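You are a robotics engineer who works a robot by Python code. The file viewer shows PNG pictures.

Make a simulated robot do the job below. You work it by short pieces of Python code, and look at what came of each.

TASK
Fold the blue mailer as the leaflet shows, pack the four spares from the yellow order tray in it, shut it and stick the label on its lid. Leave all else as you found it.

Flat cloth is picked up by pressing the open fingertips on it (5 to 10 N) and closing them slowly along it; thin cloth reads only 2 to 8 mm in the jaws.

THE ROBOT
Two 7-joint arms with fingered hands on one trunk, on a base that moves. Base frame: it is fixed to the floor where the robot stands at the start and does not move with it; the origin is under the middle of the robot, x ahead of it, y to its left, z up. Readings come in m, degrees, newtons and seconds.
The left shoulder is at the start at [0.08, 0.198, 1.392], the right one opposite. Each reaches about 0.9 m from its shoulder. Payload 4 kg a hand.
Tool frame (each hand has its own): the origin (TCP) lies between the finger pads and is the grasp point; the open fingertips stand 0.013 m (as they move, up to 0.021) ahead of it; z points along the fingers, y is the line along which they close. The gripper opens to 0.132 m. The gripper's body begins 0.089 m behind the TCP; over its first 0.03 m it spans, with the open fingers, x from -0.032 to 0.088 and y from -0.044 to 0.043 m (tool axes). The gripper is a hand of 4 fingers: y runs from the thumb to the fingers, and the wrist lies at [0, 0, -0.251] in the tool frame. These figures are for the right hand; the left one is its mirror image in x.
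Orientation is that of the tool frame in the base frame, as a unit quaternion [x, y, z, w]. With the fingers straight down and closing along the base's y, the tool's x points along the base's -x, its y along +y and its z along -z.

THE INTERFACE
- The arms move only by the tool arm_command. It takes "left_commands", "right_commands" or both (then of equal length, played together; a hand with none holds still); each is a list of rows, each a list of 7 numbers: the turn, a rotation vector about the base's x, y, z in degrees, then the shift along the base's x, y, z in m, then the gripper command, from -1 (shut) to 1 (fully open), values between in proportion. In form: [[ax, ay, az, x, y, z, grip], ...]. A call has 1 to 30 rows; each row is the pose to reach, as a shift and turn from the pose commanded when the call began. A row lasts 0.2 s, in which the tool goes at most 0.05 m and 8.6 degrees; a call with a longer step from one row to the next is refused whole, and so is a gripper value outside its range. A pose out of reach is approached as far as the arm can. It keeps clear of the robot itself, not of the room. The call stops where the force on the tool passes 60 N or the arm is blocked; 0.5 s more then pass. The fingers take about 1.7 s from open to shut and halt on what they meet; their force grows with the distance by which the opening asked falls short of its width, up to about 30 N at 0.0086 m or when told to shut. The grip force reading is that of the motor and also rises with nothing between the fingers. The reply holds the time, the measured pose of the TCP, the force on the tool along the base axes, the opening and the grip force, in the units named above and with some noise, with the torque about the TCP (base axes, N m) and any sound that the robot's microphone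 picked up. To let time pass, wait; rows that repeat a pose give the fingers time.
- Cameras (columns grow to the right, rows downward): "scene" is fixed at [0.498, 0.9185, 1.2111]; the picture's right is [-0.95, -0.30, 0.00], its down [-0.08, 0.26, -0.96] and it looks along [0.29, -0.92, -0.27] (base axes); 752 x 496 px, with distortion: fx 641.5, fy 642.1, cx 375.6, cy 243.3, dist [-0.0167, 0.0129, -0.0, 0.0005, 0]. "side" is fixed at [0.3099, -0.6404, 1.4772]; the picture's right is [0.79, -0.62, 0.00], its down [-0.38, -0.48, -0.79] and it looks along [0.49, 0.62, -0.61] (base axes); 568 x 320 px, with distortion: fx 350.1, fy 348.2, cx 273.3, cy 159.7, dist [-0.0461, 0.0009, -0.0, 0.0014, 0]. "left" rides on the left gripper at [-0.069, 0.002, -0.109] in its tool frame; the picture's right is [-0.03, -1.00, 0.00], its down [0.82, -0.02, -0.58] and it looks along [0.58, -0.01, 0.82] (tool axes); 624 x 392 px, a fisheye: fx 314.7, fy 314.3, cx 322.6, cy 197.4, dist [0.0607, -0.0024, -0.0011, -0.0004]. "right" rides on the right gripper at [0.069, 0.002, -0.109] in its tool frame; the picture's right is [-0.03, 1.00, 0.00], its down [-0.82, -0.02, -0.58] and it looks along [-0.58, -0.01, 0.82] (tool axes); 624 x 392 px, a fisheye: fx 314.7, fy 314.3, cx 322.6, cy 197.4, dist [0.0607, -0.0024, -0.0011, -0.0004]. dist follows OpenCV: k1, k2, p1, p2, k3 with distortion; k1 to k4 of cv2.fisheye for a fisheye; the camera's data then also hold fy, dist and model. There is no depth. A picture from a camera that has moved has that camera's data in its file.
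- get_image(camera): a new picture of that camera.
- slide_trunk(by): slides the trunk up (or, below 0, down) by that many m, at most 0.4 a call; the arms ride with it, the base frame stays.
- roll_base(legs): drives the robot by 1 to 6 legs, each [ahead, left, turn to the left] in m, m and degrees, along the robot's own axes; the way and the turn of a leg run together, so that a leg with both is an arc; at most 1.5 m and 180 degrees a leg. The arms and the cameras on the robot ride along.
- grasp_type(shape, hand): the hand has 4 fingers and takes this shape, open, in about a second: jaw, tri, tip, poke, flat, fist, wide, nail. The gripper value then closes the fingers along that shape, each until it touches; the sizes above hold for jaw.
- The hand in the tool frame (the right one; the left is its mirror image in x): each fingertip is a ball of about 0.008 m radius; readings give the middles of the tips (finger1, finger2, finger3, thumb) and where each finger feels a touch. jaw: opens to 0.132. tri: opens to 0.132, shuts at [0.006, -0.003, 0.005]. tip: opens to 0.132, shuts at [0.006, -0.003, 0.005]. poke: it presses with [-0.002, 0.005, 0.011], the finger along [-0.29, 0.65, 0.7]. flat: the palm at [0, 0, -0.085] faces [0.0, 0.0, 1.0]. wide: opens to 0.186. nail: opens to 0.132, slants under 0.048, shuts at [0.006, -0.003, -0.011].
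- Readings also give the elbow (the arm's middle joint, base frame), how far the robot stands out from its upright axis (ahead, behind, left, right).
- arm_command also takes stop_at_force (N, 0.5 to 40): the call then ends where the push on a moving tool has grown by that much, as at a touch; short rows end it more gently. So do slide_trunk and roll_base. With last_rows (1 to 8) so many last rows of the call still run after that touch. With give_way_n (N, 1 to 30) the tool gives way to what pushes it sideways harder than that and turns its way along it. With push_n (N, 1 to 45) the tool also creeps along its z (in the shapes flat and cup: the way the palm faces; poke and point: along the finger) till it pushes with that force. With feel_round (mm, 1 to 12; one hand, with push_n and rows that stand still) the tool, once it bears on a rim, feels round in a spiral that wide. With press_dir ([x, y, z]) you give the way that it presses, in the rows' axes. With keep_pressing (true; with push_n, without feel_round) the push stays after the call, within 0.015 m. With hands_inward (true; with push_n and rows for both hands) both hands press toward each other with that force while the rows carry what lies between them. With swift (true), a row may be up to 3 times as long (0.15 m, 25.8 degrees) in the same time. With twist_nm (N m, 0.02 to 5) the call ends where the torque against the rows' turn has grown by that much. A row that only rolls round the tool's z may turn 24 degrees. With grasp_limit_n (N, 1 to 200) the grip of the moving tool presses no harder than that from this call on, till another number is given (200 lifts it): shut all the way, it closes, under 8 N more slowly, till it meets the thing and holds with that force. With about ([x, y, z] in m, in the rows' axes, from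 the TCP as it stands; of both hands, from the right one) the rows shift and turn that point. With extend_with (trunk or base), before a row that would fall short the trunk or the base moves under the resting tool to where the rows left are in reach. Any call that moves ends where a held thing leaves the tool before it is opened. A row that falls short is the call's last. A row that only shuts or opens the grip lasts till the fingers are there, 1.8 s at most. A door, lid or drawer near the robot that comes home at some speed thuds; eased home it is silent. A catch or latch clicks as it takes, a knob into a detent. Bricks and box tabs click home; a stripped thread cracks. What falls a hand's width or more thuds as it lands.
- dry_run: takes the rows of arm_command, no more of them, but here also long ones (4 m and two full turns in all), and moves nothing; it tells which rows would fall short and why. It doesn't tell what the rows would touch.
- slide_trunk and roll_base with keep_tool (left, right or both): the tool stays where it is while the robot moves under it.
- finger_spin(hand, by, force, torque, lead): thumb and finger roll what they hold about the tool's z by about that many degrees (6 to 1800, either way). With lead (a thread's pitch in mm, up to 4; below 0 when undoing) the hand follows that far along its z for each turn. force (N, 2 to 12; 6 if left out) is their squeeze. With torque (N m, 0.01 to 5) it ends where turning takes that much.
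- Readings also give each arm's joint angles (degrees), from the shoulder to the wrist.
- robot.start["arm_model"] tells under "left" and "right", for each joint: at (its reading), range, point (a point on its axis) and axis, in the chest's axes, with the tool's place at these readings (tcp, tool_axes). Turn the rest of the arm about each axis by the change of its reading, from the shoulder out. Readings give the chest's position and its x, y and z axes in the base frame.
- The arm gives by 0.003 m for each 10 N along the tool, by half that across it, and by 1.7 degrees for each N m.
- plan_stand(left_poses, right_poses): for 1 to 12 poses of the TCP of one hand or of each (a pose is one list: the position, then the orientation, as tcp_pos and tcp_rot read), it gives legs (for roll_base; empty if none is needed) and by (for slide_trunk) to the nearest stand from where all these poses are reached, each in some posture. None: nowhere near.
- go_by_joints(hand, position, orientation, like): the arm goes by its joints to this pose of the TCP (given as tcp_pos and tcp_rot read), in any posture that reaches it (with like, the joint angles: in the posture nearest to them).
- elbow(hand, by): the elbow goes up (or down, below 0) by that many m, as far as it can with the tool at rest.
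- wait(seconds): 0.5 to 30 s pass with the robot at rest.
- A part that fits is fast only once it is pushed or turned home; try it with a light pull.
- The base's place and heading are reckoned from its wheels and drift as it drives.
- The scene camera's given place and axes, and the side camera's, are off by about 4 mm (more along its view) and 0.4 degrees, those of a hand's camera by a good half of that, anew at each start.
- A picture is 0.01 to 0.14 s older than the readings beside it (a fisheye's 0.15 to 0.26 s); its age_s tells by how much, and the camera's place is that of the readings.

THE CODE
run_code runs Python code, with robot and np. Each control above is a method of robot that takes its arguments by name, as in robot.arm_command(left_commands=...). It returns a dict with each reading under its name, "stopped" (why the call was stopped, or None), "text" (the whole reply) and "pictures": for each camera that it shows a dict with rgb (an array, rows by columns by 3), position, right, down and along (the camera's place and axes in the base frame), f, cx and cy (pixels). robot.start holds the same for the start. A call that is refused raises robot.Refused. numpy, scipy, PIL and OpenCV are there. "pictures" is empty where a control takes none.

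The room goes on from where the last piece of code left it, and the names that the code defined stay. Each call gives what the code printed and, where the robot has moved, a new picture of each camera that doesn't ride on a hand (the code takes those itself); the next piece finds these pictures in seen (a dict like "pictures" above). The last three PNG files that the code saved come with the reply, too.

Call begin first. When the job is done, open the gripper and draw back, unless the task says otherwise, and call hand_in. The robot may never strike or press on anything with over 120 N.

Request:
begin()

```text
The code runs in /workdir/runs/start0.
time_s: 0.0
left_tcp_pos: [0.3814, 0.0707, 0.9769]
left_tcp_rot: [0.0, 1.0, 0.0, 0.0]
left_force: [-0.3, 0.8, 0.2]
left_moment: [0.02, -0.05, 0.03]
left_grip_width: 0.1319
left_gripper_force: 0.1
left_shape: jaw
left_fingertips: [[-0.018, 0.0745, 0.0048], [0.0176, 0.0738, 0.0049], [0.0183, -0.0734, 0.0052], [-0.0179, -0.0736, 0.0051]]
left_joint angles: [-22.7, -30.5, 63.4, 83.2, 112.2, 157.0, -135.1]
left_elbow: [0.1136, 0.1816, 1.1277]
right_tcp_pos: [0.3576, -0.2897, 0.9847]
right_tcp_rot: [0.001, 1.0, 0.001, -0.001]
right_force: [0.4, -0.8, 0.7]
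right_moment: [0.0, -0.02, 0.02]
right_grip_width: 0.1318
right_gripper_force: 0.1
right_shape: jaw
right_fingertips: [[0.0185, 0.0737, 0.0052], [-0.0177, 0.0736, 0.0049], [-0.0184, -0.0742, 0.0047], [0.0187, -0.0741, 0.0046]]
right_joint angles: [18.4, -41.6, 70.0, 87.6, 112.6, 156.5, 4.2]
right_elbow: [0.081, -0.1973, 1.1375]
trunk travel left (down, up): [-0.802, 0.038]
robot x, y, heading: [-0.0026, 0.0029, -0.1]
stands out: [0.477, 0.275, 0.303, 0.372]
chest position: [0.0015, 0.0003, 1.3915]
chest axes: [[1.0, 0.0, -0.0011], [0.0, 1.0, 0.0004], [0.0011, -0.0004, 1.0]]
at 0 s; pictures: scene, side
```

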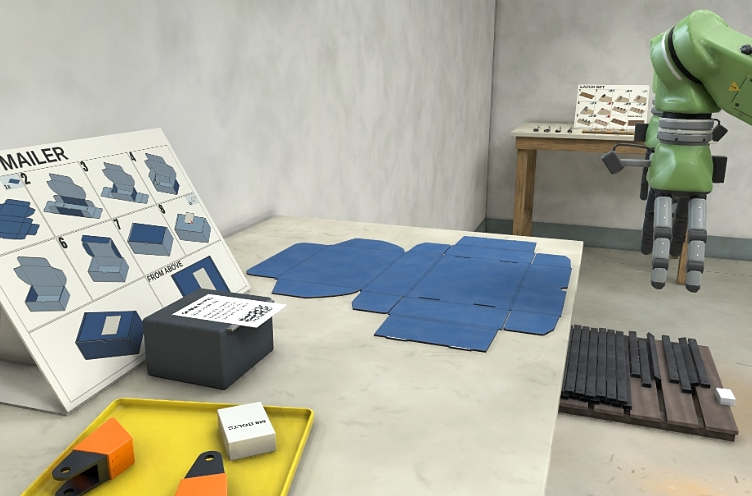

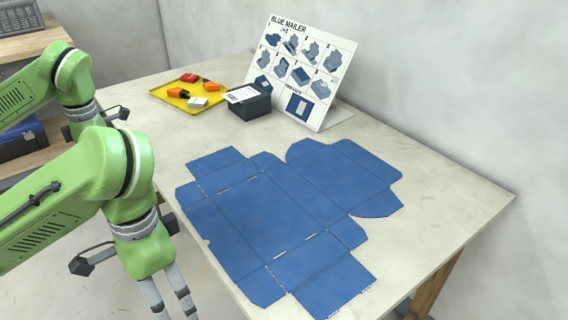

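```python
import cv2, json
from PIL import Image
print(robot.start.keys())
print({k:v for k,v in robot.start.items() if k not in ('pictures','text')})
for k,p in robot.start['pictures'].items():
    print(k,{a:b for a,b in p.items() if a!='rgb'})
def save(im,name,s=1,box=None):
    if isinstance(im,dict): im=im['rgb']
    im=np.asarray(im)
    if box is not None: im=im[box[1]:box[3],box[0]:box[2]]
    if s!=1: im=cv2.resize(im,None,fx=s,fy=s,interpolation=cv2.INTER_CUBIC)
    Image.fromarray(im).save(name+'.png')
save(robot.start['pictures']['scene'],'a',4,(0,110,290,420))
save(robot.start['pictures']['side'],'b',3,(130,0,520,320))
r=robot.get_image(camera='left'); print(r.keys())
save(r['pictures']['left'],'c',2)
print({a:b for a,b in r['pictures']['left'].items() if a!='rgb'})
```

```text
dict_keys(['stopped', 'text', 'time_s', 'left_tcp_pos', 'left_tcp_rot', 'left_force', 'left_moment', 'left_grip_width', 'left_gripper_force', 'left_shape', 'left_fingertips', 'left_joint angles', 'left_elbow', 'right_tcp_pos', 'right_tcp_rot', 'right_force', 'right_moment', 'right_grip_width', 'right_gripper_force', 'right_shape', 'right_fingertips', 'right_joint angles', 'right_elbow', 'trunk travel left (down, up)', 'robot x, y, heading', 'stands out', 'chest position', 'chest axes', 'pictures', 'arm_model'])
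{'stopped': None, 'time_s': 0.0, 'left_tcp_pos': [0.3814, 0.0707, 0.9769], 'left_tcp_rot': [0.0, 1.0, 0.0, 0.0], 'left_force': [-0.3, 0.8, 0.2], 'left_moment': [0.02, -0.05, 0.03], 'left_grip_width': 0.1319, 'left_gripper_force': 0.1, 'left_shape': 'jaw', 'left_fingertips': [[-0.018, 0.0745, 0.0048], [0.0176, 0.0738, 0.0049], [0.0183, -0.0734, 0.0052], [-0.0179, -0.0736, 0.0051]], 'left_joint angles': [-22.7, -30.5, 63.4, 83.2, 112.2, 157.0, -135.1], 'left_elbow': [0.1136, 0.1816, 1.1277], 'right_tcp_pos': [0.3576, -0.2897, 0.9847], 'right_tcp_rot': [0.001, 1.0, 0.001, -0.001], 'right_force': [0.4, -0.8, 0.7], 'right_moment': [0.0, -0.02, 0.02], 'right_grip_width': 0.1318, 'right_gripper_force': 0.1, 'right_shape': 'jaw', 'right_fingertips': [[0.0185, 0.0737, 0.0052], [-0.0177, 0.0736, 0.0049], [-0.0184, -0.0742, 0.0047], [0.0187, -0.0741, 0.0046]], 'right_joint angles': [18.4, -41.6, 70.0, 87.6, 112.6, 156.5, 4.2], 'right_elbow': [0.081, -0.1973, 1.1375], 'trunk travel left (down, up)': [-0.802, 0.038], 'robot x, y, heading': [-0.0026, 0.0029, -0.1], 'stands out': [0.477, 0.275, 0.303, 0.372], 'chest position': [0.0015, 0.0003, 1.3915], 'chest axes': [[1.0, 0.0, -0.0011], [0.0, 1.0, 0.0004], [0.0011, -0.0004, 1.0]], 'arm_model': {'left': {'at': [-22.74, -30.45, 63.39, 83.17, 112.16, 156.98, -135.11], 'range': [[-107.0, 107.0], [-66.0, 124.0], [-26.0, 95.0], [2.0, 147.0], [-164.0, 164.0], [-164.0, 164.0], [-172.0, 172.0]], 'point': [[0.0784, 0.1981, 0.1002], [0.0785, 0.1981, 0.0001], [0.0002, 0.2309, -0.1447], [0.1124, 0.1839, -0.2659], [0.2079, 0.1439, -0.2552], [0.3796, 0.0719, -0.1637], [0.3797, 0.0718, -0.2337]], 'axis': [[-0.0011, 0.0004, 1.0], [-0.3866, -0.9223, -0.0001], [-0.3866, -0.9223, -0.0001], [-0.3866, -0.9223, -0.0001], [-0.8277, 0.3469, -0.4411], [-0.614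, 0.6115, 0.4991], [-0.0012, 0.0005, 1.0]], 'slides': [False, False, False, False, False, False, False], 'tcp': [0.3799, 0.0717, -0.415], 'tool_axes': [[-1.0, 0.0002, -0.0012], [0.0002, 1.0, -0.0005], [0.0012, -0.0005, -1.0]]}, 'right': {'at': [18.41, -41.6, 69.99, 87.58, 112.59, 156.5, 4.19], 'range': [[-107.0, 107.0], [-66.0, 124.0], [-26.0, 95.0], [2.0, 147.0], [-164.0, 164.0], [-164.0, 164.0], [-172.0, 172.0]], 'point': [[0.0784, -0.197, 0.1003], [0.0785, -0.197, 0.0003], [-0.0271, -0.1618, -0.1254], [0.0788, -0.1971, -0.2559], [0.1771, -0.2298, -0.2454], [0.354, -0.2887, -0.1544], [0.3541, -0.2887, -0.2244]], 'axis': [[0.0011, -0.0004, -1.0], [-0.3158, -0.9488, 0.0], [-0.3158, -0.9488, 0.0], [-0.3158, -0.9488, 0.0], [0.8526, -0.2837, 0.4389], [0.8644, 0.0629, -0.4989], [0.0016, -0.0003, -1.0]], 'slides': [False, False, False, False, False, False, False], 'tcp': [0.3544, -0.2888, -0.4057], 'tool_axes': [[-1.0, 0.0001, -0.0015], [0.0001, 1.0, -0.0003], [0.0016, -0.0003, -1.0]]}}}
scene {'position': array([0.498 , 0.9185, 1.2111]), 'right': array([-0.9541, -0.2996,  0.    ]), 'down': array([-0.081 ,  0.258 , -0.9627]), 'along': array([ 0.2885, -0.9185, -0.2704]), 'f': 641.5, 'cx': 375.6, 'cy': 243.3, 'fy': 642.1, 'dist': array([-0.0167,  0.0129, -0.    ,  0.0005,  0.    ]), 'model': 'radial', 'age_s': 0.093}
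right {'position': array([ 0.2867, -0.2879,  1.0949]), 'right': array([0.0265, 0.9997, 0.0021]), 'down': array([ 0.817 , -0.0228,  0.5761]), 'along': array([ 0.576 , -0.0135, -0.8174]), 'f': 314.7, 'cx': 322.6, 'cy': 197.4, 'fy': 314.3, 'dist': array([ 0.0607, -0.0024, -0.0011, -0.0004]), 'model': 'fisheye', 'age_s': 0.184}
left {'position': array([0.4511, 0.0712, 1.0853]), 'right': array([ 0.0259, -0.9997, -0.0017]), 'down': array([-0.8158, -0.0222,  0.5779]), 'along': array([-0.5777, -0.0136, -0.8161]), 'f': 314.7, 'cx': 322.6, 'cy': 197.4, 'fy': 314.3, 'dist': array([ 0.0607, -0.0024, -0.0011, -0.0004]), 'model': 'fisheye', 'age_s': 0.225}
side {'position': array([ 0.3099, -0.6404,  1.4772]), 'right': array([ 0.7876, -0.6162,  0.    ]), 'down': array([-0.3784, -0.4836, -0.7893]), 'along': array([ 0.4864,  0.6216, -0.6141]), 'f': 350.1, 'cx': 273.3, 'cy': 159.7, 'fy': 348.2, 'dist': array([-0.0461,  0.0009, -0.    ,  0.0014,  0.    ]), 'model': 'radial', 'age_s': 0.062}
dict_keys(['stopped', 'text', 'taken', 'pictures'])
{'position': array([0.4511, 0.0712, 1.0853]), 'right': array([ 0.0259, -0.9997, -0.0017]), 'down': array([-0.8158, -0.0222,  0.5779]), 'along': array([-0.5777, -0.0136, -0.8161]), 'f': 314.7, 'cx': 322.6, 'cy': 197.4, 'fy': 314.3, 'dist': array([ 0.0607, -0.0024, -0.0011, -0.0004]), 'model': 'fisheye', 'age_s': 0.225}
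at 0 s; pictures: a.png, b.png, c.png
```

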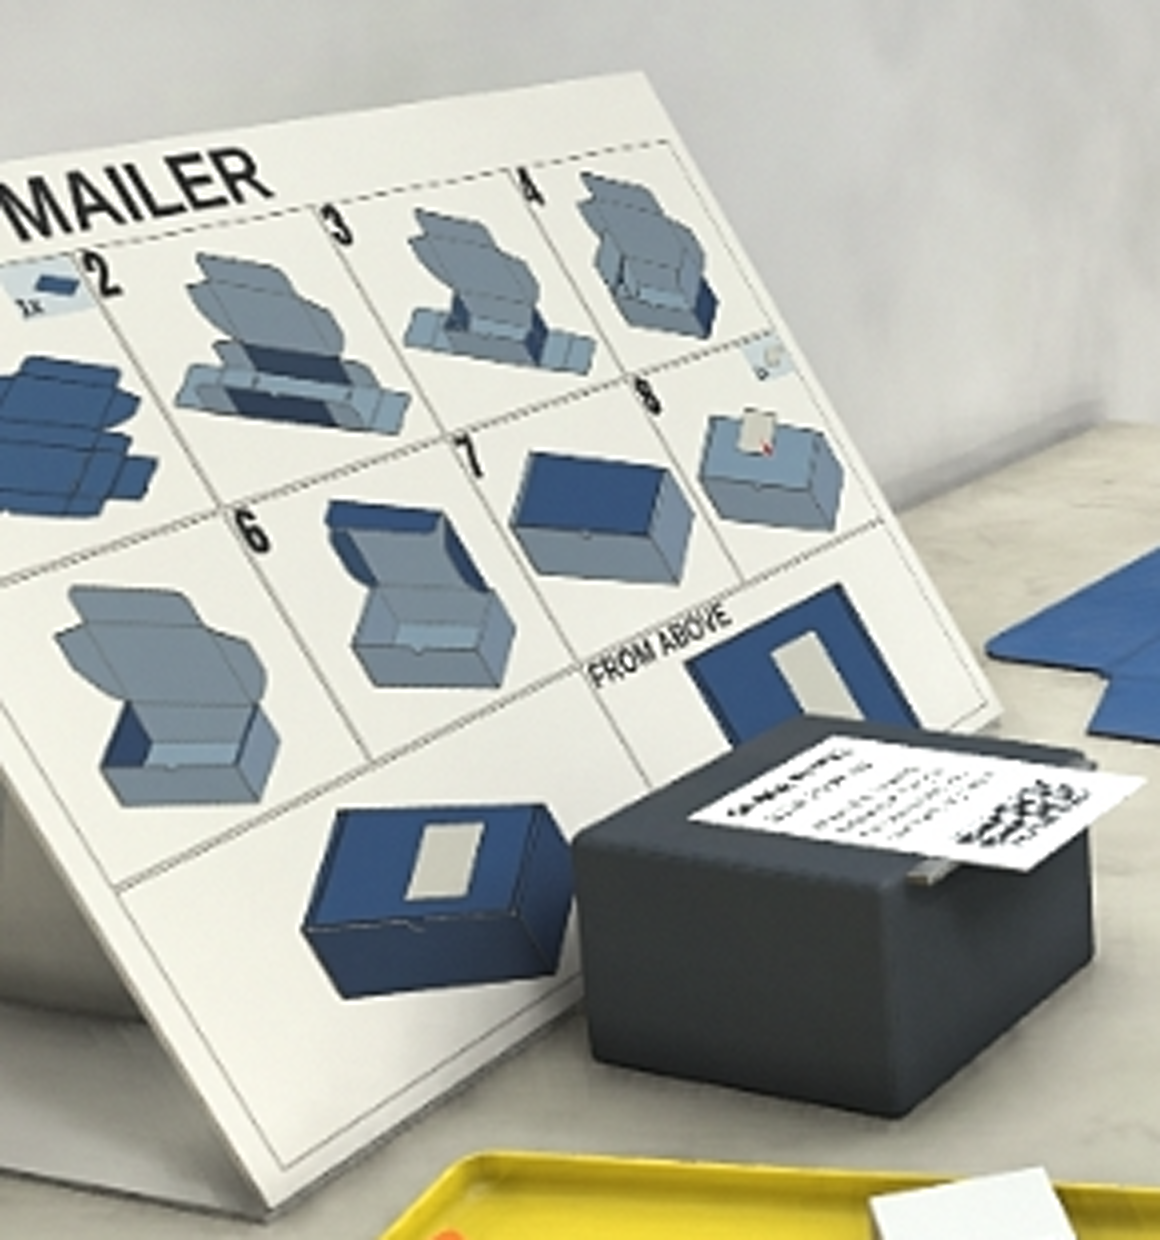

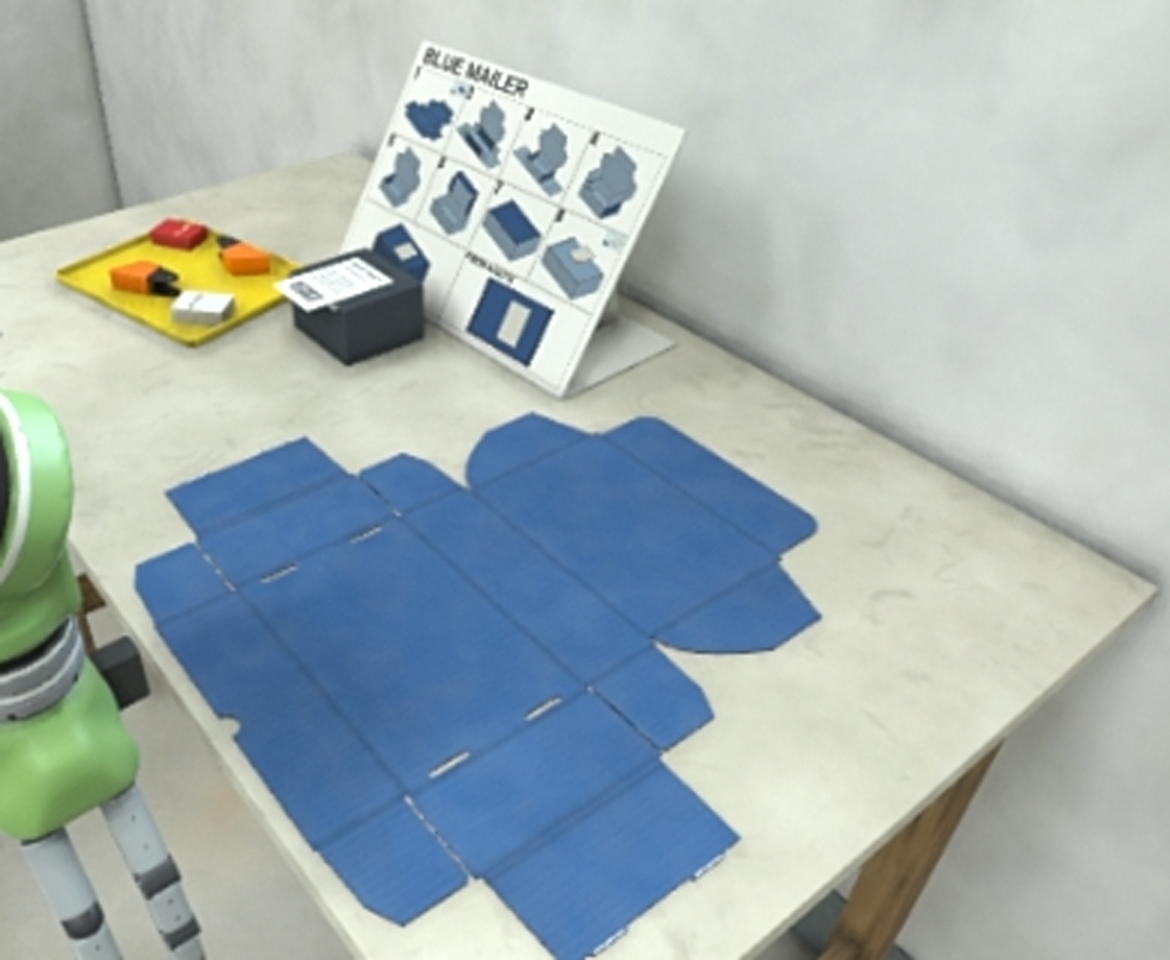

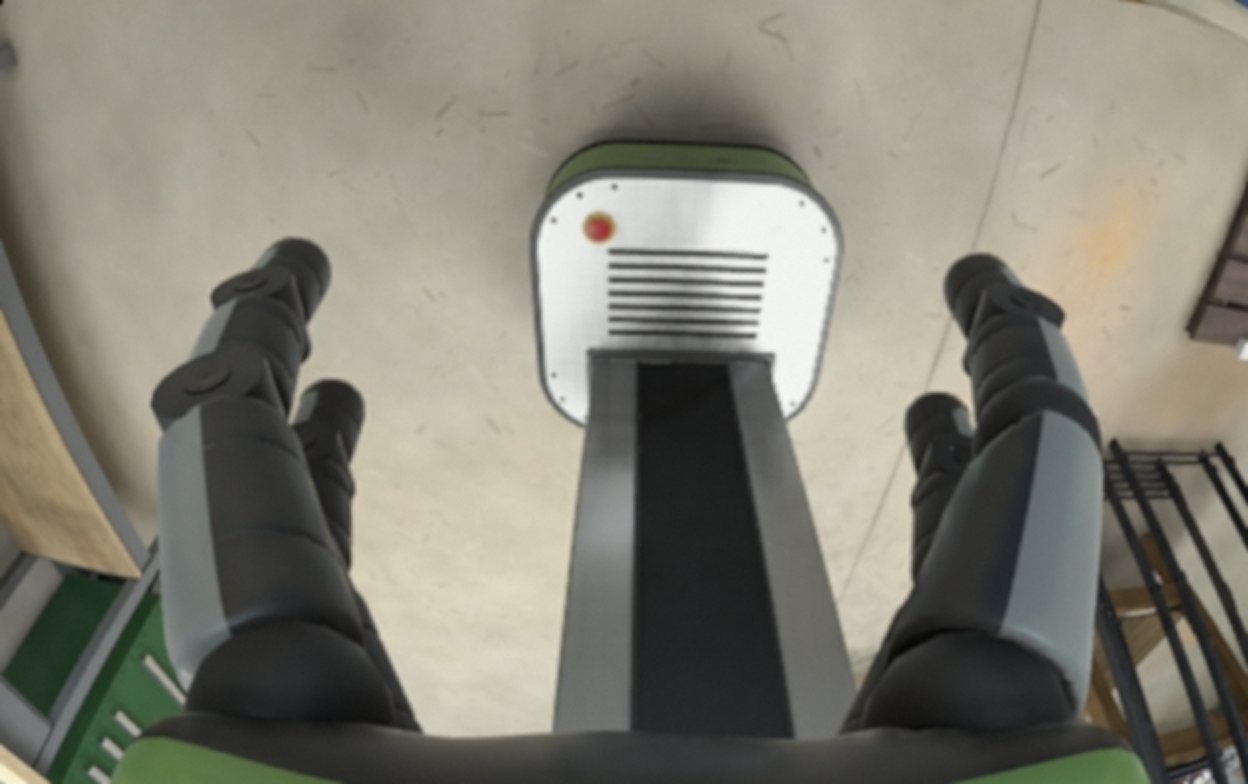

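```python
import time
from scipy.spatial.transform import Rotation as Rot
np.set_printoptions(precision=4,suppress=True,linewidth=160)
def Kof(p): return np.array([[p['f'],0,p['cx']],[0,p.get('fy',p['f']),p['cy']],[0,0,1.]])
def Rof(p):
    M=np.array([p['right'],p['down'],p['along']]).T
    u,s,vt=np.linalg.svd(M); return u@vt
def ray(p,uv):
    uv=np.array(uv,float).reshape(1,1,2)
    if p['model']=='fisheye': n=cv2.fisheye.undistortPoints(uv,Kof(p),np.array(p['dist'],float))[0,0]
    else: n=cv2.undistortPoints(uv,Kof(p),np.array(p['dist'],float))[0,0]
    d=Rof(p)@np.array([n[0],n[1],1.]); return np.array(p['position']),d/np.linalg.norm(d)
def proj(p,P):
    P=np.atleast_2d(np.array(P,float)); c=(P-p['position'])@Rof(p)
    if p['model']=='fisheye':
        r=np.hypot(c[:,0],c[:,1]); th=np.arctan2(r,c[:,2]); k=p['dist']
        td=th*(1+k[0]*th**2+k[1]*th**4+k[2]*th**6+k[3]*th**8)
        s=td/np.maximum(r,1e-9)
        return np.c_[p['f']*c[:,0]*s+p['cx'],p['fy']*c[:,1]*s+p['cy']]
    k=p['dist']; x=c[:,0]/c[:,2]; y=c[:,1]/c[:,2]; r2=x*x+y*y
    f=1+k[0]*r2+k[1]*r2**2+k[4]*r2**3
    xd=x*f+2*k[2]*x*y+k[3]*(r2+2*x*x); yd=y*f+k[2]*(r2+2*y*y)+2*k[3]*x*y
    return np.c_[p['f']*xd+p['cx'],p['fy']*yd+p['cy']]
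def onz(p,uv,z):
    o,d=ray(p,uv); return o+d*(z-o[2])/d[2]
def tri(*a):
    A=np.zeros((3,3));b=np.zeros(3);rs=[]
    for p,uv in a:
        o,d=ray(p,uv);M=np.eye(3)-np.outer(d,d);A+=M;b+=M@o;rs.append((o,M))
    X=np.linalg.solve(A,b); return X,[round(float(np.linalg.norm(M@(X-o))),4) for o,M in rs]
S0=robot.start['pictures']
def sd(u,v): return (130+(u+.5)/3-.5,(v+.5)/3-.5)
print(tri((S0['scene'],(486,351)),(S0['side'],sd(166,492))))
print(tri((S0['scene'],(374,334)),(S0['side'],sd(305,437))))
print(tri((S0['scene'],(463,236)),(S0['side'],sd(739,838))))
print(tri((S0['scene'],(274,216)),(S0['side'],sd(1156,586))))
print(tri((S0['scene'],(226,388)),(S0['side'],sd(349,362))))
def ortho(p,z,x0,x1,y0,y1,s=1000,grid=0.05):
    # picture: up = +x, left = +y
    xs=np.arange(x1,x0,-1/s); ys=np.arange(y1,y0,-1/s)
    X,Y=np.meshgrid(xs,ys,indexing='ij')
    uv=proj(p,np.c_[X.ravel(),Y.ravel(),np.full(X.size,z)]).astype(np.float32)
    im=cv2.remap(np.ascontiguousarray(p['rgb']),uv[:,0].reshape(X.shape),uv[:,1].reshape(X.shape),cv2.INTER_CUBIC)
    if grid:
        ov=im.copy()
        for x in np.arange(np.ceil(x0/grid)*grid,x1,grid):
            r=int(round((x1-x)*s)); cv2.line(ov,(0,r),(im.shape[1],r),(255,0,0),1); cv2.putText(im,'%.2f'%x,(2,r-2),0,.4,(255,0,0),1);cv2.putText(ov,'%.2f'%x,(2,r-2),0,.4,(255,0,0),1)
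        for y in np.arange(np.ceil(y0/grid)*grid,y1,grid):
            c=int(round((y1-y)*s)); cv2.line(ov,(c,0),(c,im.shape[0]),(255,0,0),1); cv2.putText(im,'%.2f'%y,(c+2,12),0,.4,(255,0,0),1);cv2.putText(ov,'%.2f'%y,(c+2,12),0,.4,(255,0,0),1)
        im=cv2.addWeighted(im,.7,ov,.3,0)
    return im
```

```text
(array([0.593 , 0.1383, 0.8482]), [0.002, 0.002])
(array([0.7485, 0.1317, 0.849 ]), [0.0013, 0.0013])
(array([ 0.7264, -0.4466,  0.8445]), [0.0027, 0.0027])
(array([ 1.2205, -0.5156,  0.8408]), [0.0034, 0.0034])
(array([0.9002, 0.2746, 0.8141]), [0.0006, 0.0006])
at 0 s; pictures: none, as the robot has not moved
```

```python
save(ortho(S0['side'],0.846,0.4,1.25,-0.55,0.85,s=1000),'a')
save(ortho(S0['scene'],0.846,0.4,1.25,-0.55,0.85,s=1000),'b')
```

```text
at 0 s; pictures: a.png, b.png
```

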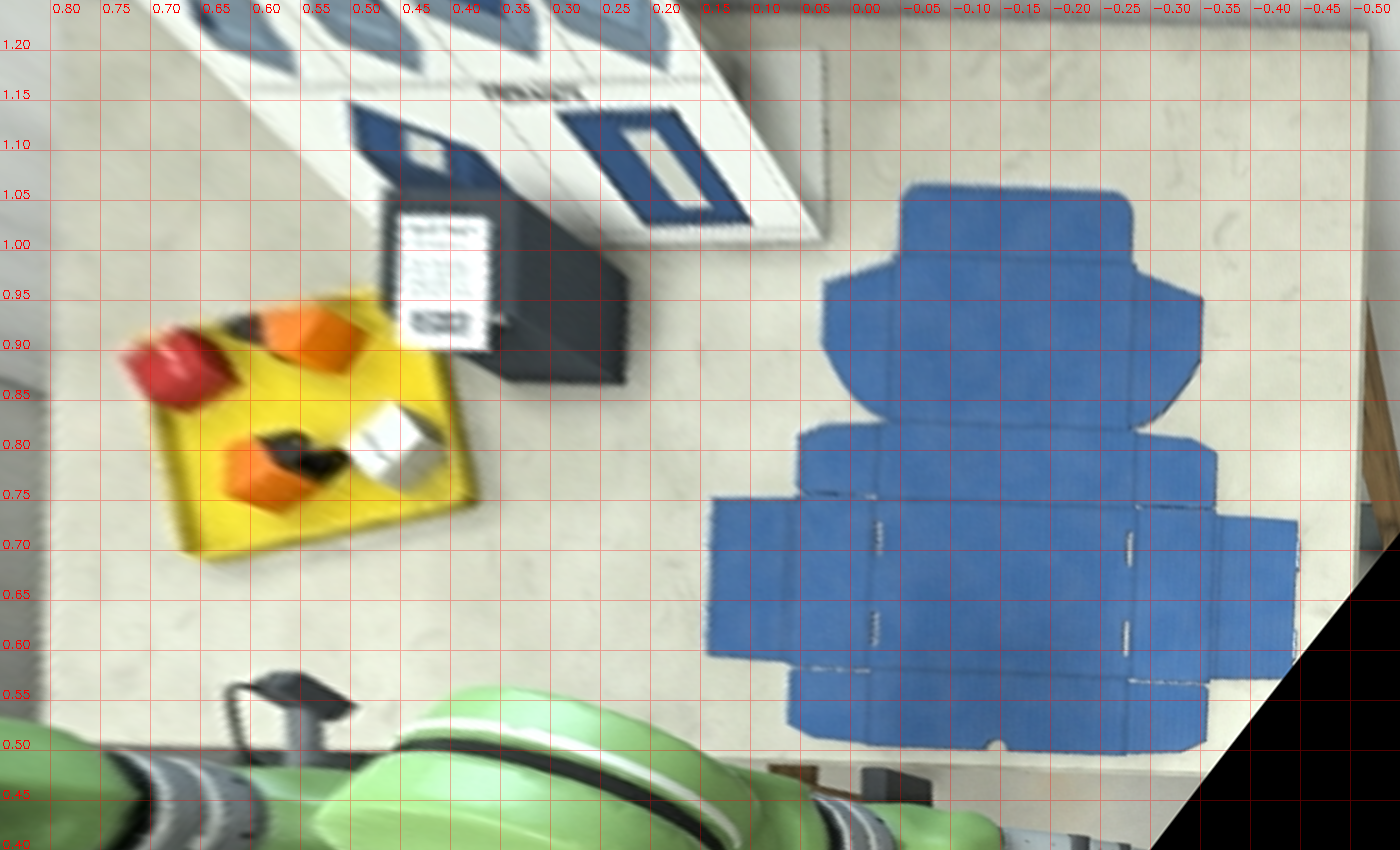

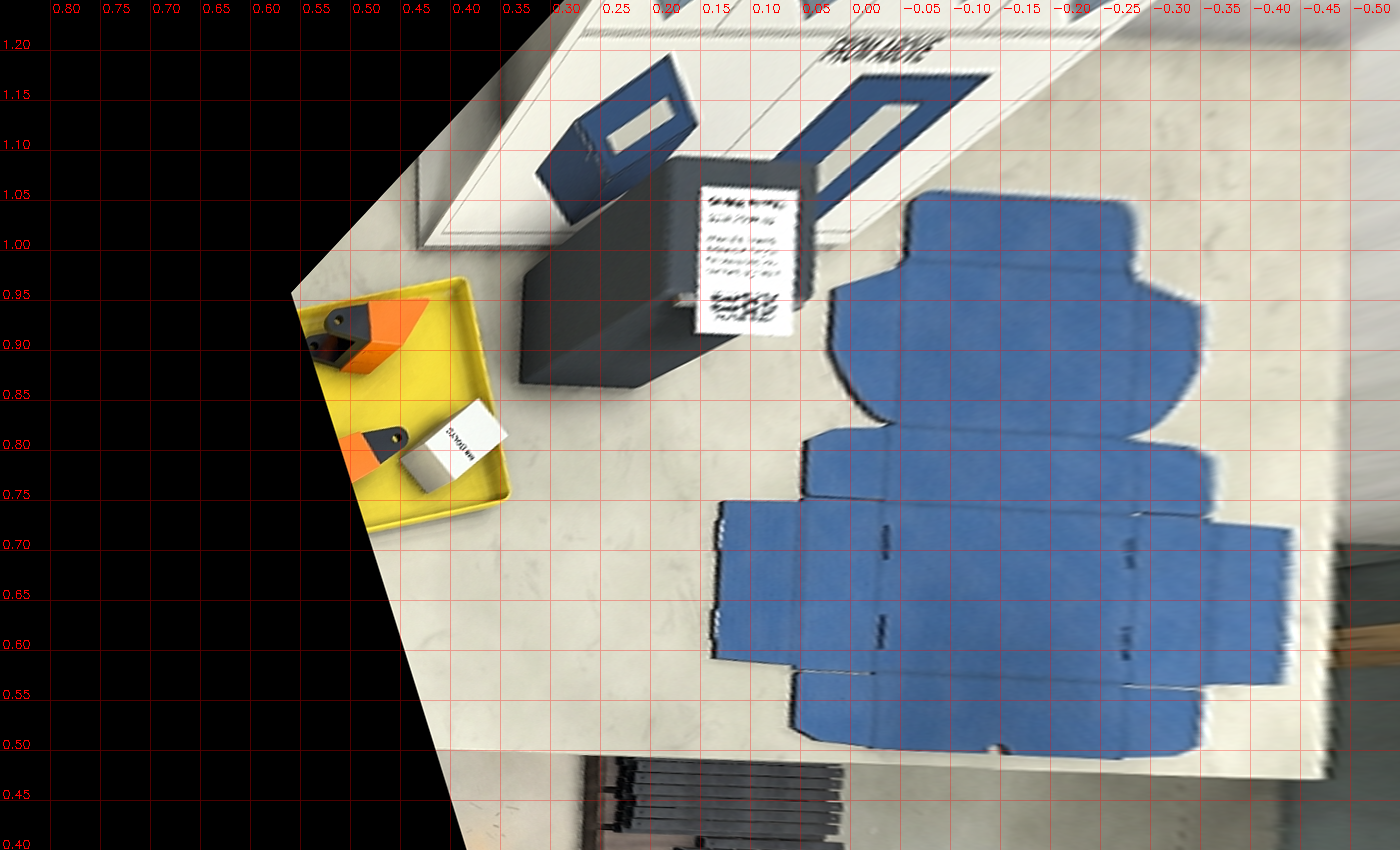

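```python
H=('left','right')
last=dict(robot.start)
cmd={h:[np.array(last[h+'_tcp_pos']),Rot.from_quat(last[h+'_tcp_rot']),1.0] for h in H}
def meas(h): return np.array(last[h+'_tcp_pos']),Rot.from_quat(last[h+'_tcp_rot'])
def sync(h):
    p,R=meas(h); cmd[h][0]=p; cmd[h][1]=R
def upd(r):
    for k,v in r.items():
        if k!='pictures': last[k]=v
    return r
def brief(r,hs=H):
    s='t=%.1f stop=%s'%(r['time_s'],r['stopped'])
    for h in hs:
        s+='\n  %s p=%s F=%s w=%.4f gf=%.1f'%(h,r[h+'_tcp_pos'],r[h+'_force'],r[h+'_grip_width'],r[h+'_gripper_force'])
    known=('time_s','left_tcp','right_tcp','left_force','right_force','left_mom','right_mom','left_grip','right_grip','left_shape','right_shape','left_fingertips','right_fingertips','left_joint','right_joint','left_elbow','right_elbow','trunk travel','robot x','stands out','chest ')
    for l in r['text'].split('\n'):
        if l.strip() and not l.startswith(known): s+='\n  # '+l
    print(s)
def frame(z,y=None,x=None):
    z=np.array(z,float);z/=np.linalg.norm(z)
    if y is not None:
        y=np.array(y,float);y=y-z*(y@z);y/=np.linalg.norm(y);x=np.cross(y,z)
    else:
        x=np.array(x,float);x=x-z*(x@z);x/=np.linalg.norm(x);y=np.cross(z,x)
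    return Rot.from_matrix(np.array([x,y,z]).T)
def rv(a,deg): 
    a={'x':[1,0,0],'y':[0,1,0],'z':[0,0,1]}.get(a,a) if isinstance(a,str) else a
    a=np.array(a,float); return Rot.from_rotvec(a/np.linalg.norm(a)*np.radians(deg))
DOWN=Rot.from_quat([0,1,0,0])
def interp(wl,wr,step,astep):
    # waypoints (p,R,g), None keeps; both lists equal length or one None
    W={'left':wl,'right':wr}; n=max(len(w) for w in W.values() if w is not None)
    cur={h:list(cmd[h]) for h in H}; out={h:[] for h in H if W[h] is not None}
    for i in range(n):
        tg={};m=1
        for h in out:
            w=W[h][i] if i<len(W[h]) else None
            w=list(w)+[None]*(3-len(w)) if w is not None else [None]*3
            t=[np.array(w[0],float) if w[0] is not None else cur[h][0], w[1] if w[1] is not None else cur[h][1], w[2] if w[2] is not None else cur[h][2]]
            tg[h]=t
            m=max(m,int(np.ceil(np.linalg.norm(t[0]-cur[h][0])/step-1e-6)),int(np.ceil(np.degrees((t[1]*cur[h][1].inv()).magnitude())/astep-1e-6)))
        for h in out:
            a,t=cur[h],tg[h]; d=(t[1]*a[1].inv()).as_rotvec()
            for k in range(1,m+1):
                f=k/m; out[h].append([a[0]+(t[0]-a[0])*f,Rot.from_rotvec(d*f)*a[1],a[2]+(t[2]-a[2])*f])
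            cur[h]=t
    return out
def torows(h,ps):
    return [[*np.degrees((R*cmd[h][1].inv()).as_rotvec()).tolist(),*(p-cmd[h][0]).tolist(),float(g)] for p,R,g in ps]
def mv(l=None,r=None,step=0.03,astep=7,quiet=False,**kw):
    if isinstance(l,tuple): l=[l]
    if isinstance(r,tuple): r=[r]
    out=interp(l,r,step,astep); n=len(next(iter(out.values()))); i=0
    while i<n:
        j=min(n,i+30)
        # keep total turn under 170 deg in a call
        for h in out:
            for k in range(i,j):
                if (out[h][k][1]*cmd[h][1].inv()).magnitude()>np.radians(165): j=k;break
        res=upd(robot.arm_command(**{h+'_commands':torows(h,out[h][i:j]) for h in out},**kw))
        bad=False
        for h in out:
            cmd[h]=list(out[h][j-1]); p,R=meas(h)
            e=np.linalg.norm(p-cmd[h][0]); ea=np.degrees((R*cmd[h][1].inv()).magnitude())
            if res['stopped'] or 'push_n' in kw or 'give_way_n' in kw: sync(h)
            elif e>0.012 or ea>5: print('OFF',h,round(e,4),round(ea,1)); sync(h); bad=True
        if res['stopped'] or bad: brief(res,list(out)); return res
        i=j
    if not quiet: brief(res,list(out))
    return res
def dry(l=None,r=None):
    if isinstance(l,tuple): l=[l]
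    if isinstance(r,tuple): r=[r]
    out=interp(l,r,0.2,45)
    res=robot.dry_run(**{h+'_commands':torows(h,out[h]) for h in out}); print(res['text']); return res
def pic(c): return robot.get_image(camera=c)['pictures'][c]
r=mv(r=[((0.36,-0.29,1.08),),((0.56,-0.15,1.08),DOWN)])
print(r['text'])
P1=pic('right'); save(P1,'a',2)
```

```text
OFF right 0.2648 0.3
t=1.2 stop=None
  right p=[0.355, -0.2884, 0.9855] F=[-0.8, 0.2, 0.0] w=0.1318 gf=0.1
  # right hand out of reach, approached as far as the arm can: row 1 (row 1: the arm would meet the robot's body; short by 0.024 m and 0.0 degrees)
  # right joints allow a turn about the tool's z of: [170.0, 0.0]
time_s: 1.2
left_tcp_pos: [0.3814, 0.0703, 0.9768]
left_tcp_rot: [0.0, 1.0, 0.0, 0.0]
left_force: [-0.4, -0.1, 0.5]
left_moment: [0.0, -0.02, 0.0]
left_grip_width: 0.1319
left_gripper_force: 0.2
left_shape: jaw
left_fingertips: [[-0.018, 0.0745, 0.0048], [0.0176, 0.0738, 0.0049], [0.0183, -0.0734, 0.0052], [-0.0179, -0.0736, 0.0051]]
left_joint angles: [-22.8, -30.4, 63.5, 83.0, 112.1, 157.0, -135.1]
left_elbow: [0.1136, 0.1816, 1.1277]
right_tcp_pos: [0.355, -0.2884, 0.9855]
right_tcp_rot: [0.001, 1.0, 0.002, -0.002]
right_force: [-0.8, 0.2, 0.0]
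right_moment: [0.0, 0.01, 0.0]
right_grip_width: 0.1318
right_gripper_force: 0.1
right_shape: jaw
right_fingertips: [[0.0185, 0.0737, 0.0052], [-0.0177, 0.0736, 0.0049], [-0.0184, -0.0742, 0.0047], [0.0187, -0.0741, 0.0046]]
right_joint angles: [18.4, -42.0, 70.3, 87.7, 112.4, 156.7, 4.0]
right_elbow: [0.0758, -0.1983, 1.1358]
right hand out of reach, approached as far as the arm can: row 1 (row 1: the arm would meet the robot's body; short by 0.024 m and 0.0 degrees)
right joints allow a turn about the tool's z of: [170.0, 0.0]
trunk travel left (down, up): [-0.802, 0.038]
robot x, y, heading: [-0.0026, 0.0029, -0.1]
stands out: [0.477, 0.275, 0.303, 0.372]
chest position: [0.0015, 0.0003, 1.3915]
chest axes: [[1.0, 0.0, -0.0011], [0.0, 1.0, 0.0004], [0.0011, -0.0004, 1.0]]
at 1 s; pictures: scene, side, a.png
```

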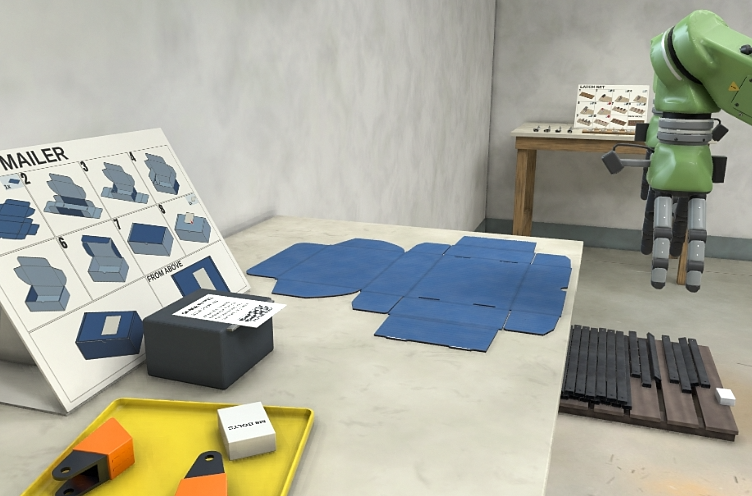

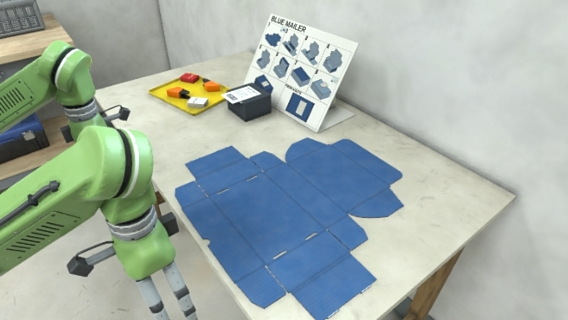

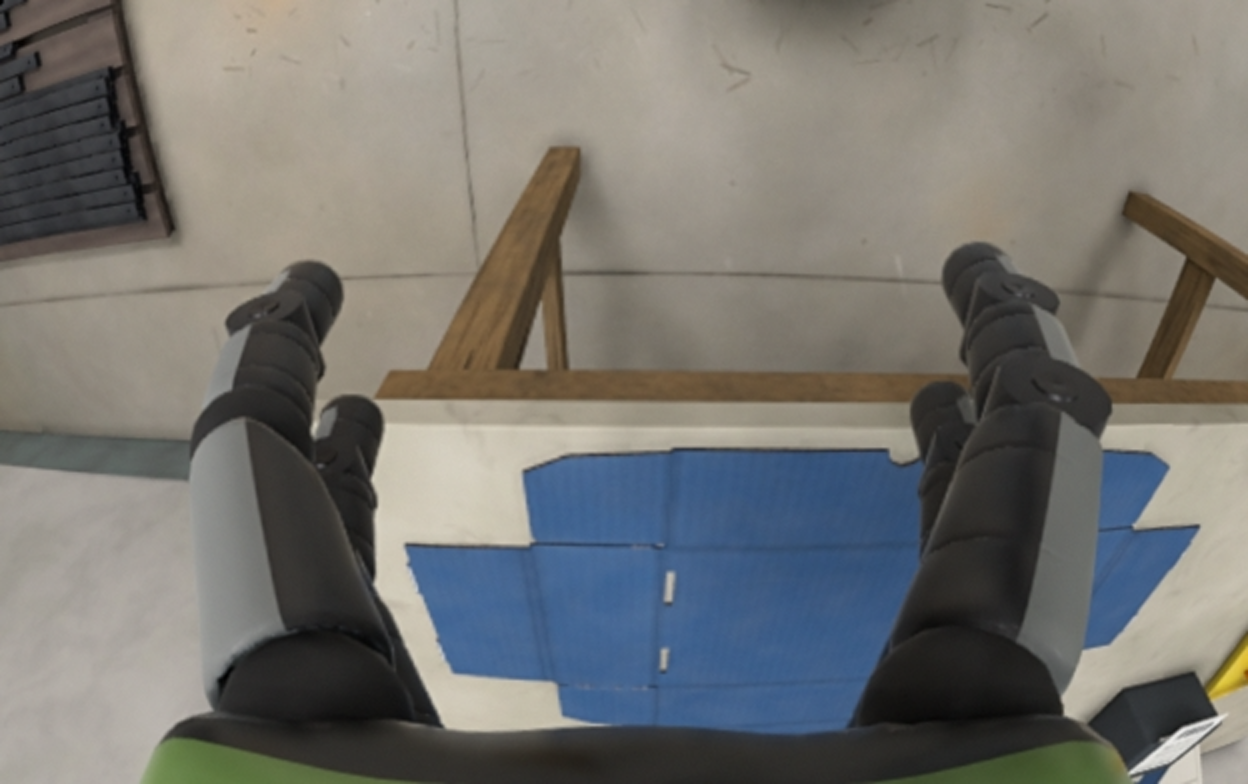

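```python
from scipy.optimize import least_squares
AM=robot.start['arm_model']
def rod(a,t):
    K=np.array([[0,-a[2],a[1]],[a[2],0,-a[0]],[-a[1],a[0],0]]); return np.eye(3)+np.sin(t)*K+(1-np.cos(t))*K@K
AX={h:np.array(AM[h]['axis'])/np.linalg.norm(AM[h]['axis'],axis=1)[:,None] for h in H}
PT={h:np.array(AM[h]['point']) for h in H}
def chest():
    return np.array(last['chest position']),np.array(last['chest axes']).T
def fk(h,q,ch=None,full=False):
    c,C=ch if ch is not None else chest()
    R=C.copy();t=c.copy();pts=[];axs=[]
    for i in range(7):
        a=AX[h][i];p=PT[h][i]
        pts.append(R@p+t);axs.append(R@a)
        Ri=rod(a,np.radians(q[i]-AM[h]['at'][i])); t=t+R@(p-Ri@p); R=R@Ri
    P=R@np.array(AM[h]['tcp'])+t; Rt=R@np.array(AM[h]['tool_axes']).T
    return (P,Rt,np.array(pts),np.array(axs)) if full else (P,Rt)
for h in H: print(fk(h,last[h+'_joint angles'],full=True)[:3])
def ik(h,p,R,q0=None,ch=None,it=60,marg=3):
    q=np.array(q0 if q0 is not None else last[h+'_joint angles'],float); rg=np.array(AM[h]['range']);Rm=R.as_matrix()
    for _ in range(it):
        P,Rt,pts,axs=fk(h,q,ch,True)
        e=np.r_[p-P,0.3*Rot.from_matrix(Rm@Rt.T).as_rotvec()]
        if np.linalg.norm(e)<3e-4: break
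        J=np.r_[np.cross(axs,P-pts).T,0.3*axs.T]
        act=np.ones(7)
        for _2 in range(3):
            Ja=J*act; dq=Ja.T@np.linalg.solve(Ja@Ja.T+2e-4*np.eye(6),e)
            dq=np.degrees(dq); m=np.abs(dq).max(); dq*=min(1,15/max(m,1e-9))
            hit=((q<=rg[:,0]+marg+1e-6)&(dq<0))|((q>=rg[:,1]-marg-1e-6)&(dq>0))
            if not hit.any(): break
            act[hit]=0
        q=np.clip(q+dq,rg[:,0]+marg,rg[:,1]-marg)
    return q,np.linalg.norm(e)
for p in [(0.45,-0.29,0.985),(0.55,-0.2,1.0),(0.55,-0.2,1.1),(0.65,-0.2,0.86),(0.75,-0.2,0.86),(0.75,-0.2,1.0),(0.85,-0.2,1.0)]:
    print(p,ik('right',np.array(p),DOWN))
dry(r=[((0.5,-0.29,1.0),),((0.56,-0.15,1.08),DOWN)]);
```

```text
(array([0.3813, 0.0718, 0.9763]), array([[-1.    ,  0.0004,  0.0001],
       [ 0.0004,  1.    ,  0.0006],
       [-0.0001,  0.0006, -1.    ]]), array([[0.08  , 0.1984, 1.4917],
       [0.08  , 0.1984, 1.3916],
       [0.0017, 0.2313, 1.2468],
       [0.114 , 0.1841, 1.1258],
       [0.2095, 0.144 , 1.1364],
       [0.3812, 0.0718, 1.2276],
       [0.3813, 0.0717, 1.1576]]))
(array([ 0.3542, -0.2879,  0.9861]), array([[-1.    , -0.0002, -0.0002],
       [-0.0002,  1.    ,  0.0001],
       [ 0.0003,  0.0001, -1.    ]]), array([[ 0.08  , -0.1967,  1.4916],
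       [ 0.08  , -0.1967,  1.3916],
       [-0.0266, -0.1612,  1.2668],
       [ 0.079 , -0.1964,  1.136 ],
       [ 0.1773, -0.229 ,  1.1465],
       [ 0.3543, -0.2879,  1.2374],
       [ 0.3542, -0.2879,  1.1674]]))
(0.45, -0.29, 0.985) (array([ 14.1501, -18.4422,  63.0495,  70.7942, 113.9724, 154.9159,   9.8352]), np.float64(3.3823222238306416e-05))
(0.55, -0.2, 1.0) (array([  0.399 ,   6.9596,  47.3896,  60.4066, 115.5264, 153.1251,  25.1409]), np.float64(8.307187820200653e-06))
(0.55, -0.2, 1.1) (array([  0.398 ,   3.8702,  80.8784,  32.3287, 109.2701, 160.1556,  18.885 ]), np.float64(9.149189742140499e-06))
(0.65, -0.2, 0.86) (array([  0.3326,  48.0743,   0.0359,  33.0172, 150.3701,  97.3241,  60.0588]), np.float64(0.00011484170104327747))
(0.75, -0.2, 0.86) (array([  0.2969,  74.9123, -16.9769,   9.4385, 160.476 ,  74.5576,  70.2569]), np.float64(0.0694789231190487))
(0.75, -0.2, 1.0) (array([  0.289 ,  85.7338, -17.0974,  10.4688, 153.8296,  91.6171,  63.4849]), np.float64(0.03357237402771619))
(0.85, -0.2, 1.0) (array([  0.3048,  74.8972,  -9.4035,  23.8345, 152.6733,  98.2361,  63.2895]), np.float64(0.11781371841353128))
every row is in reach
right fingertips at the last pose, as now bent (base frame): [[0.542, -0.077, 1.075], [0.578, -0.077, 1.075], [0.578, -0.225, 1.076], [0.542, -0.225, 1.076]]
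at 1 s; pictures: scene, side
```

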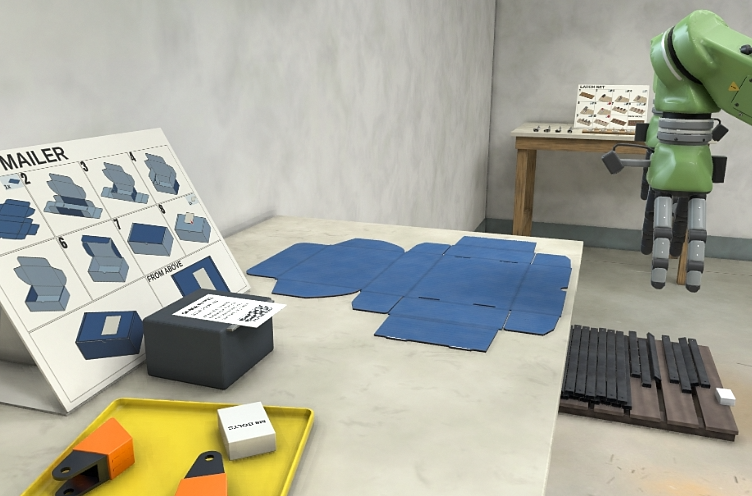

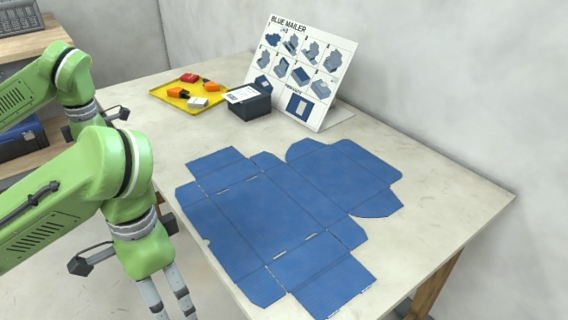

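```python
Rf=rv('y',-80)*DOWN
print(Rf.as_matrix())
L=[((0.5,0.15,1.02),),((0.62,0.22,1.10),rv('y',-30)*DOWN),((0.84,0.23,1.19),rv('y',-95)*DOWN)]
Rr=[((0.5,-0.29,1.0),),((0.56,-0.2,1.08),DOWN),((0.58,-0.15,1.08),DOWN)]
dry(l=L,r=Rr)
mv(l=L,r=Rr)
PL=pic('left');P1=pic('right'); save(PL,'a',2); save(P1,'b',2)
```

```text
[[-0.1736  0.      0.9848]
 [ 0.      1.      0.    ]
 [-0.9848  0.     -0.1736]]
left hand would fall short: row 4 (row 4: joint 3, 5 at its end (1 is at the shoulder); short by 0.099 m and 27.0 degrees; another posture of the arm reaches the last pose; with extend_with the robot looks for a place from which the rows are in reach)
left fingertips at the last pose, as now bent (base frame): [[0.843, 0.305, 1.208], [0.846, 0.305, 1.172], [0.846, 0.157, 1.172], [0.843, 0.157, 1.208]]
right fingertips at the last pose, as now bent (base frame): [[0.562, -0.077, 1.075], [0.598, -0.077, 1.075], [0.598, -0.225, 1.076], [0.562, -0.225, 1.076]]
OFF left 0.0951 26.5
OFF right 0.0183 0.6
t=6.4 stop=None
  left p=[0.7515, 0.224, 1.1558] F=[-0.7, -0.4, 0.2] w=0.1319 gf=0.0
  right p=[0.5736, -0.1671, 1.0805] F=[-0.2, 0.2, -0.9] w=0.1318 gf=0.1
  # left hand out of reach, approached as far as the arm can: row 18 (row 18: joint 3, 5 at its end (1 is at the shoulder); short by 0.025 m and 7.0 degrees)
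  # left joints allow a turn about the tool's z of: [60.0, -280.0]
  # right joints allow a turn about the tool's z of: [150.0, -210.0]
at 6 s; pictures: scene, side, a.png, b.png
```

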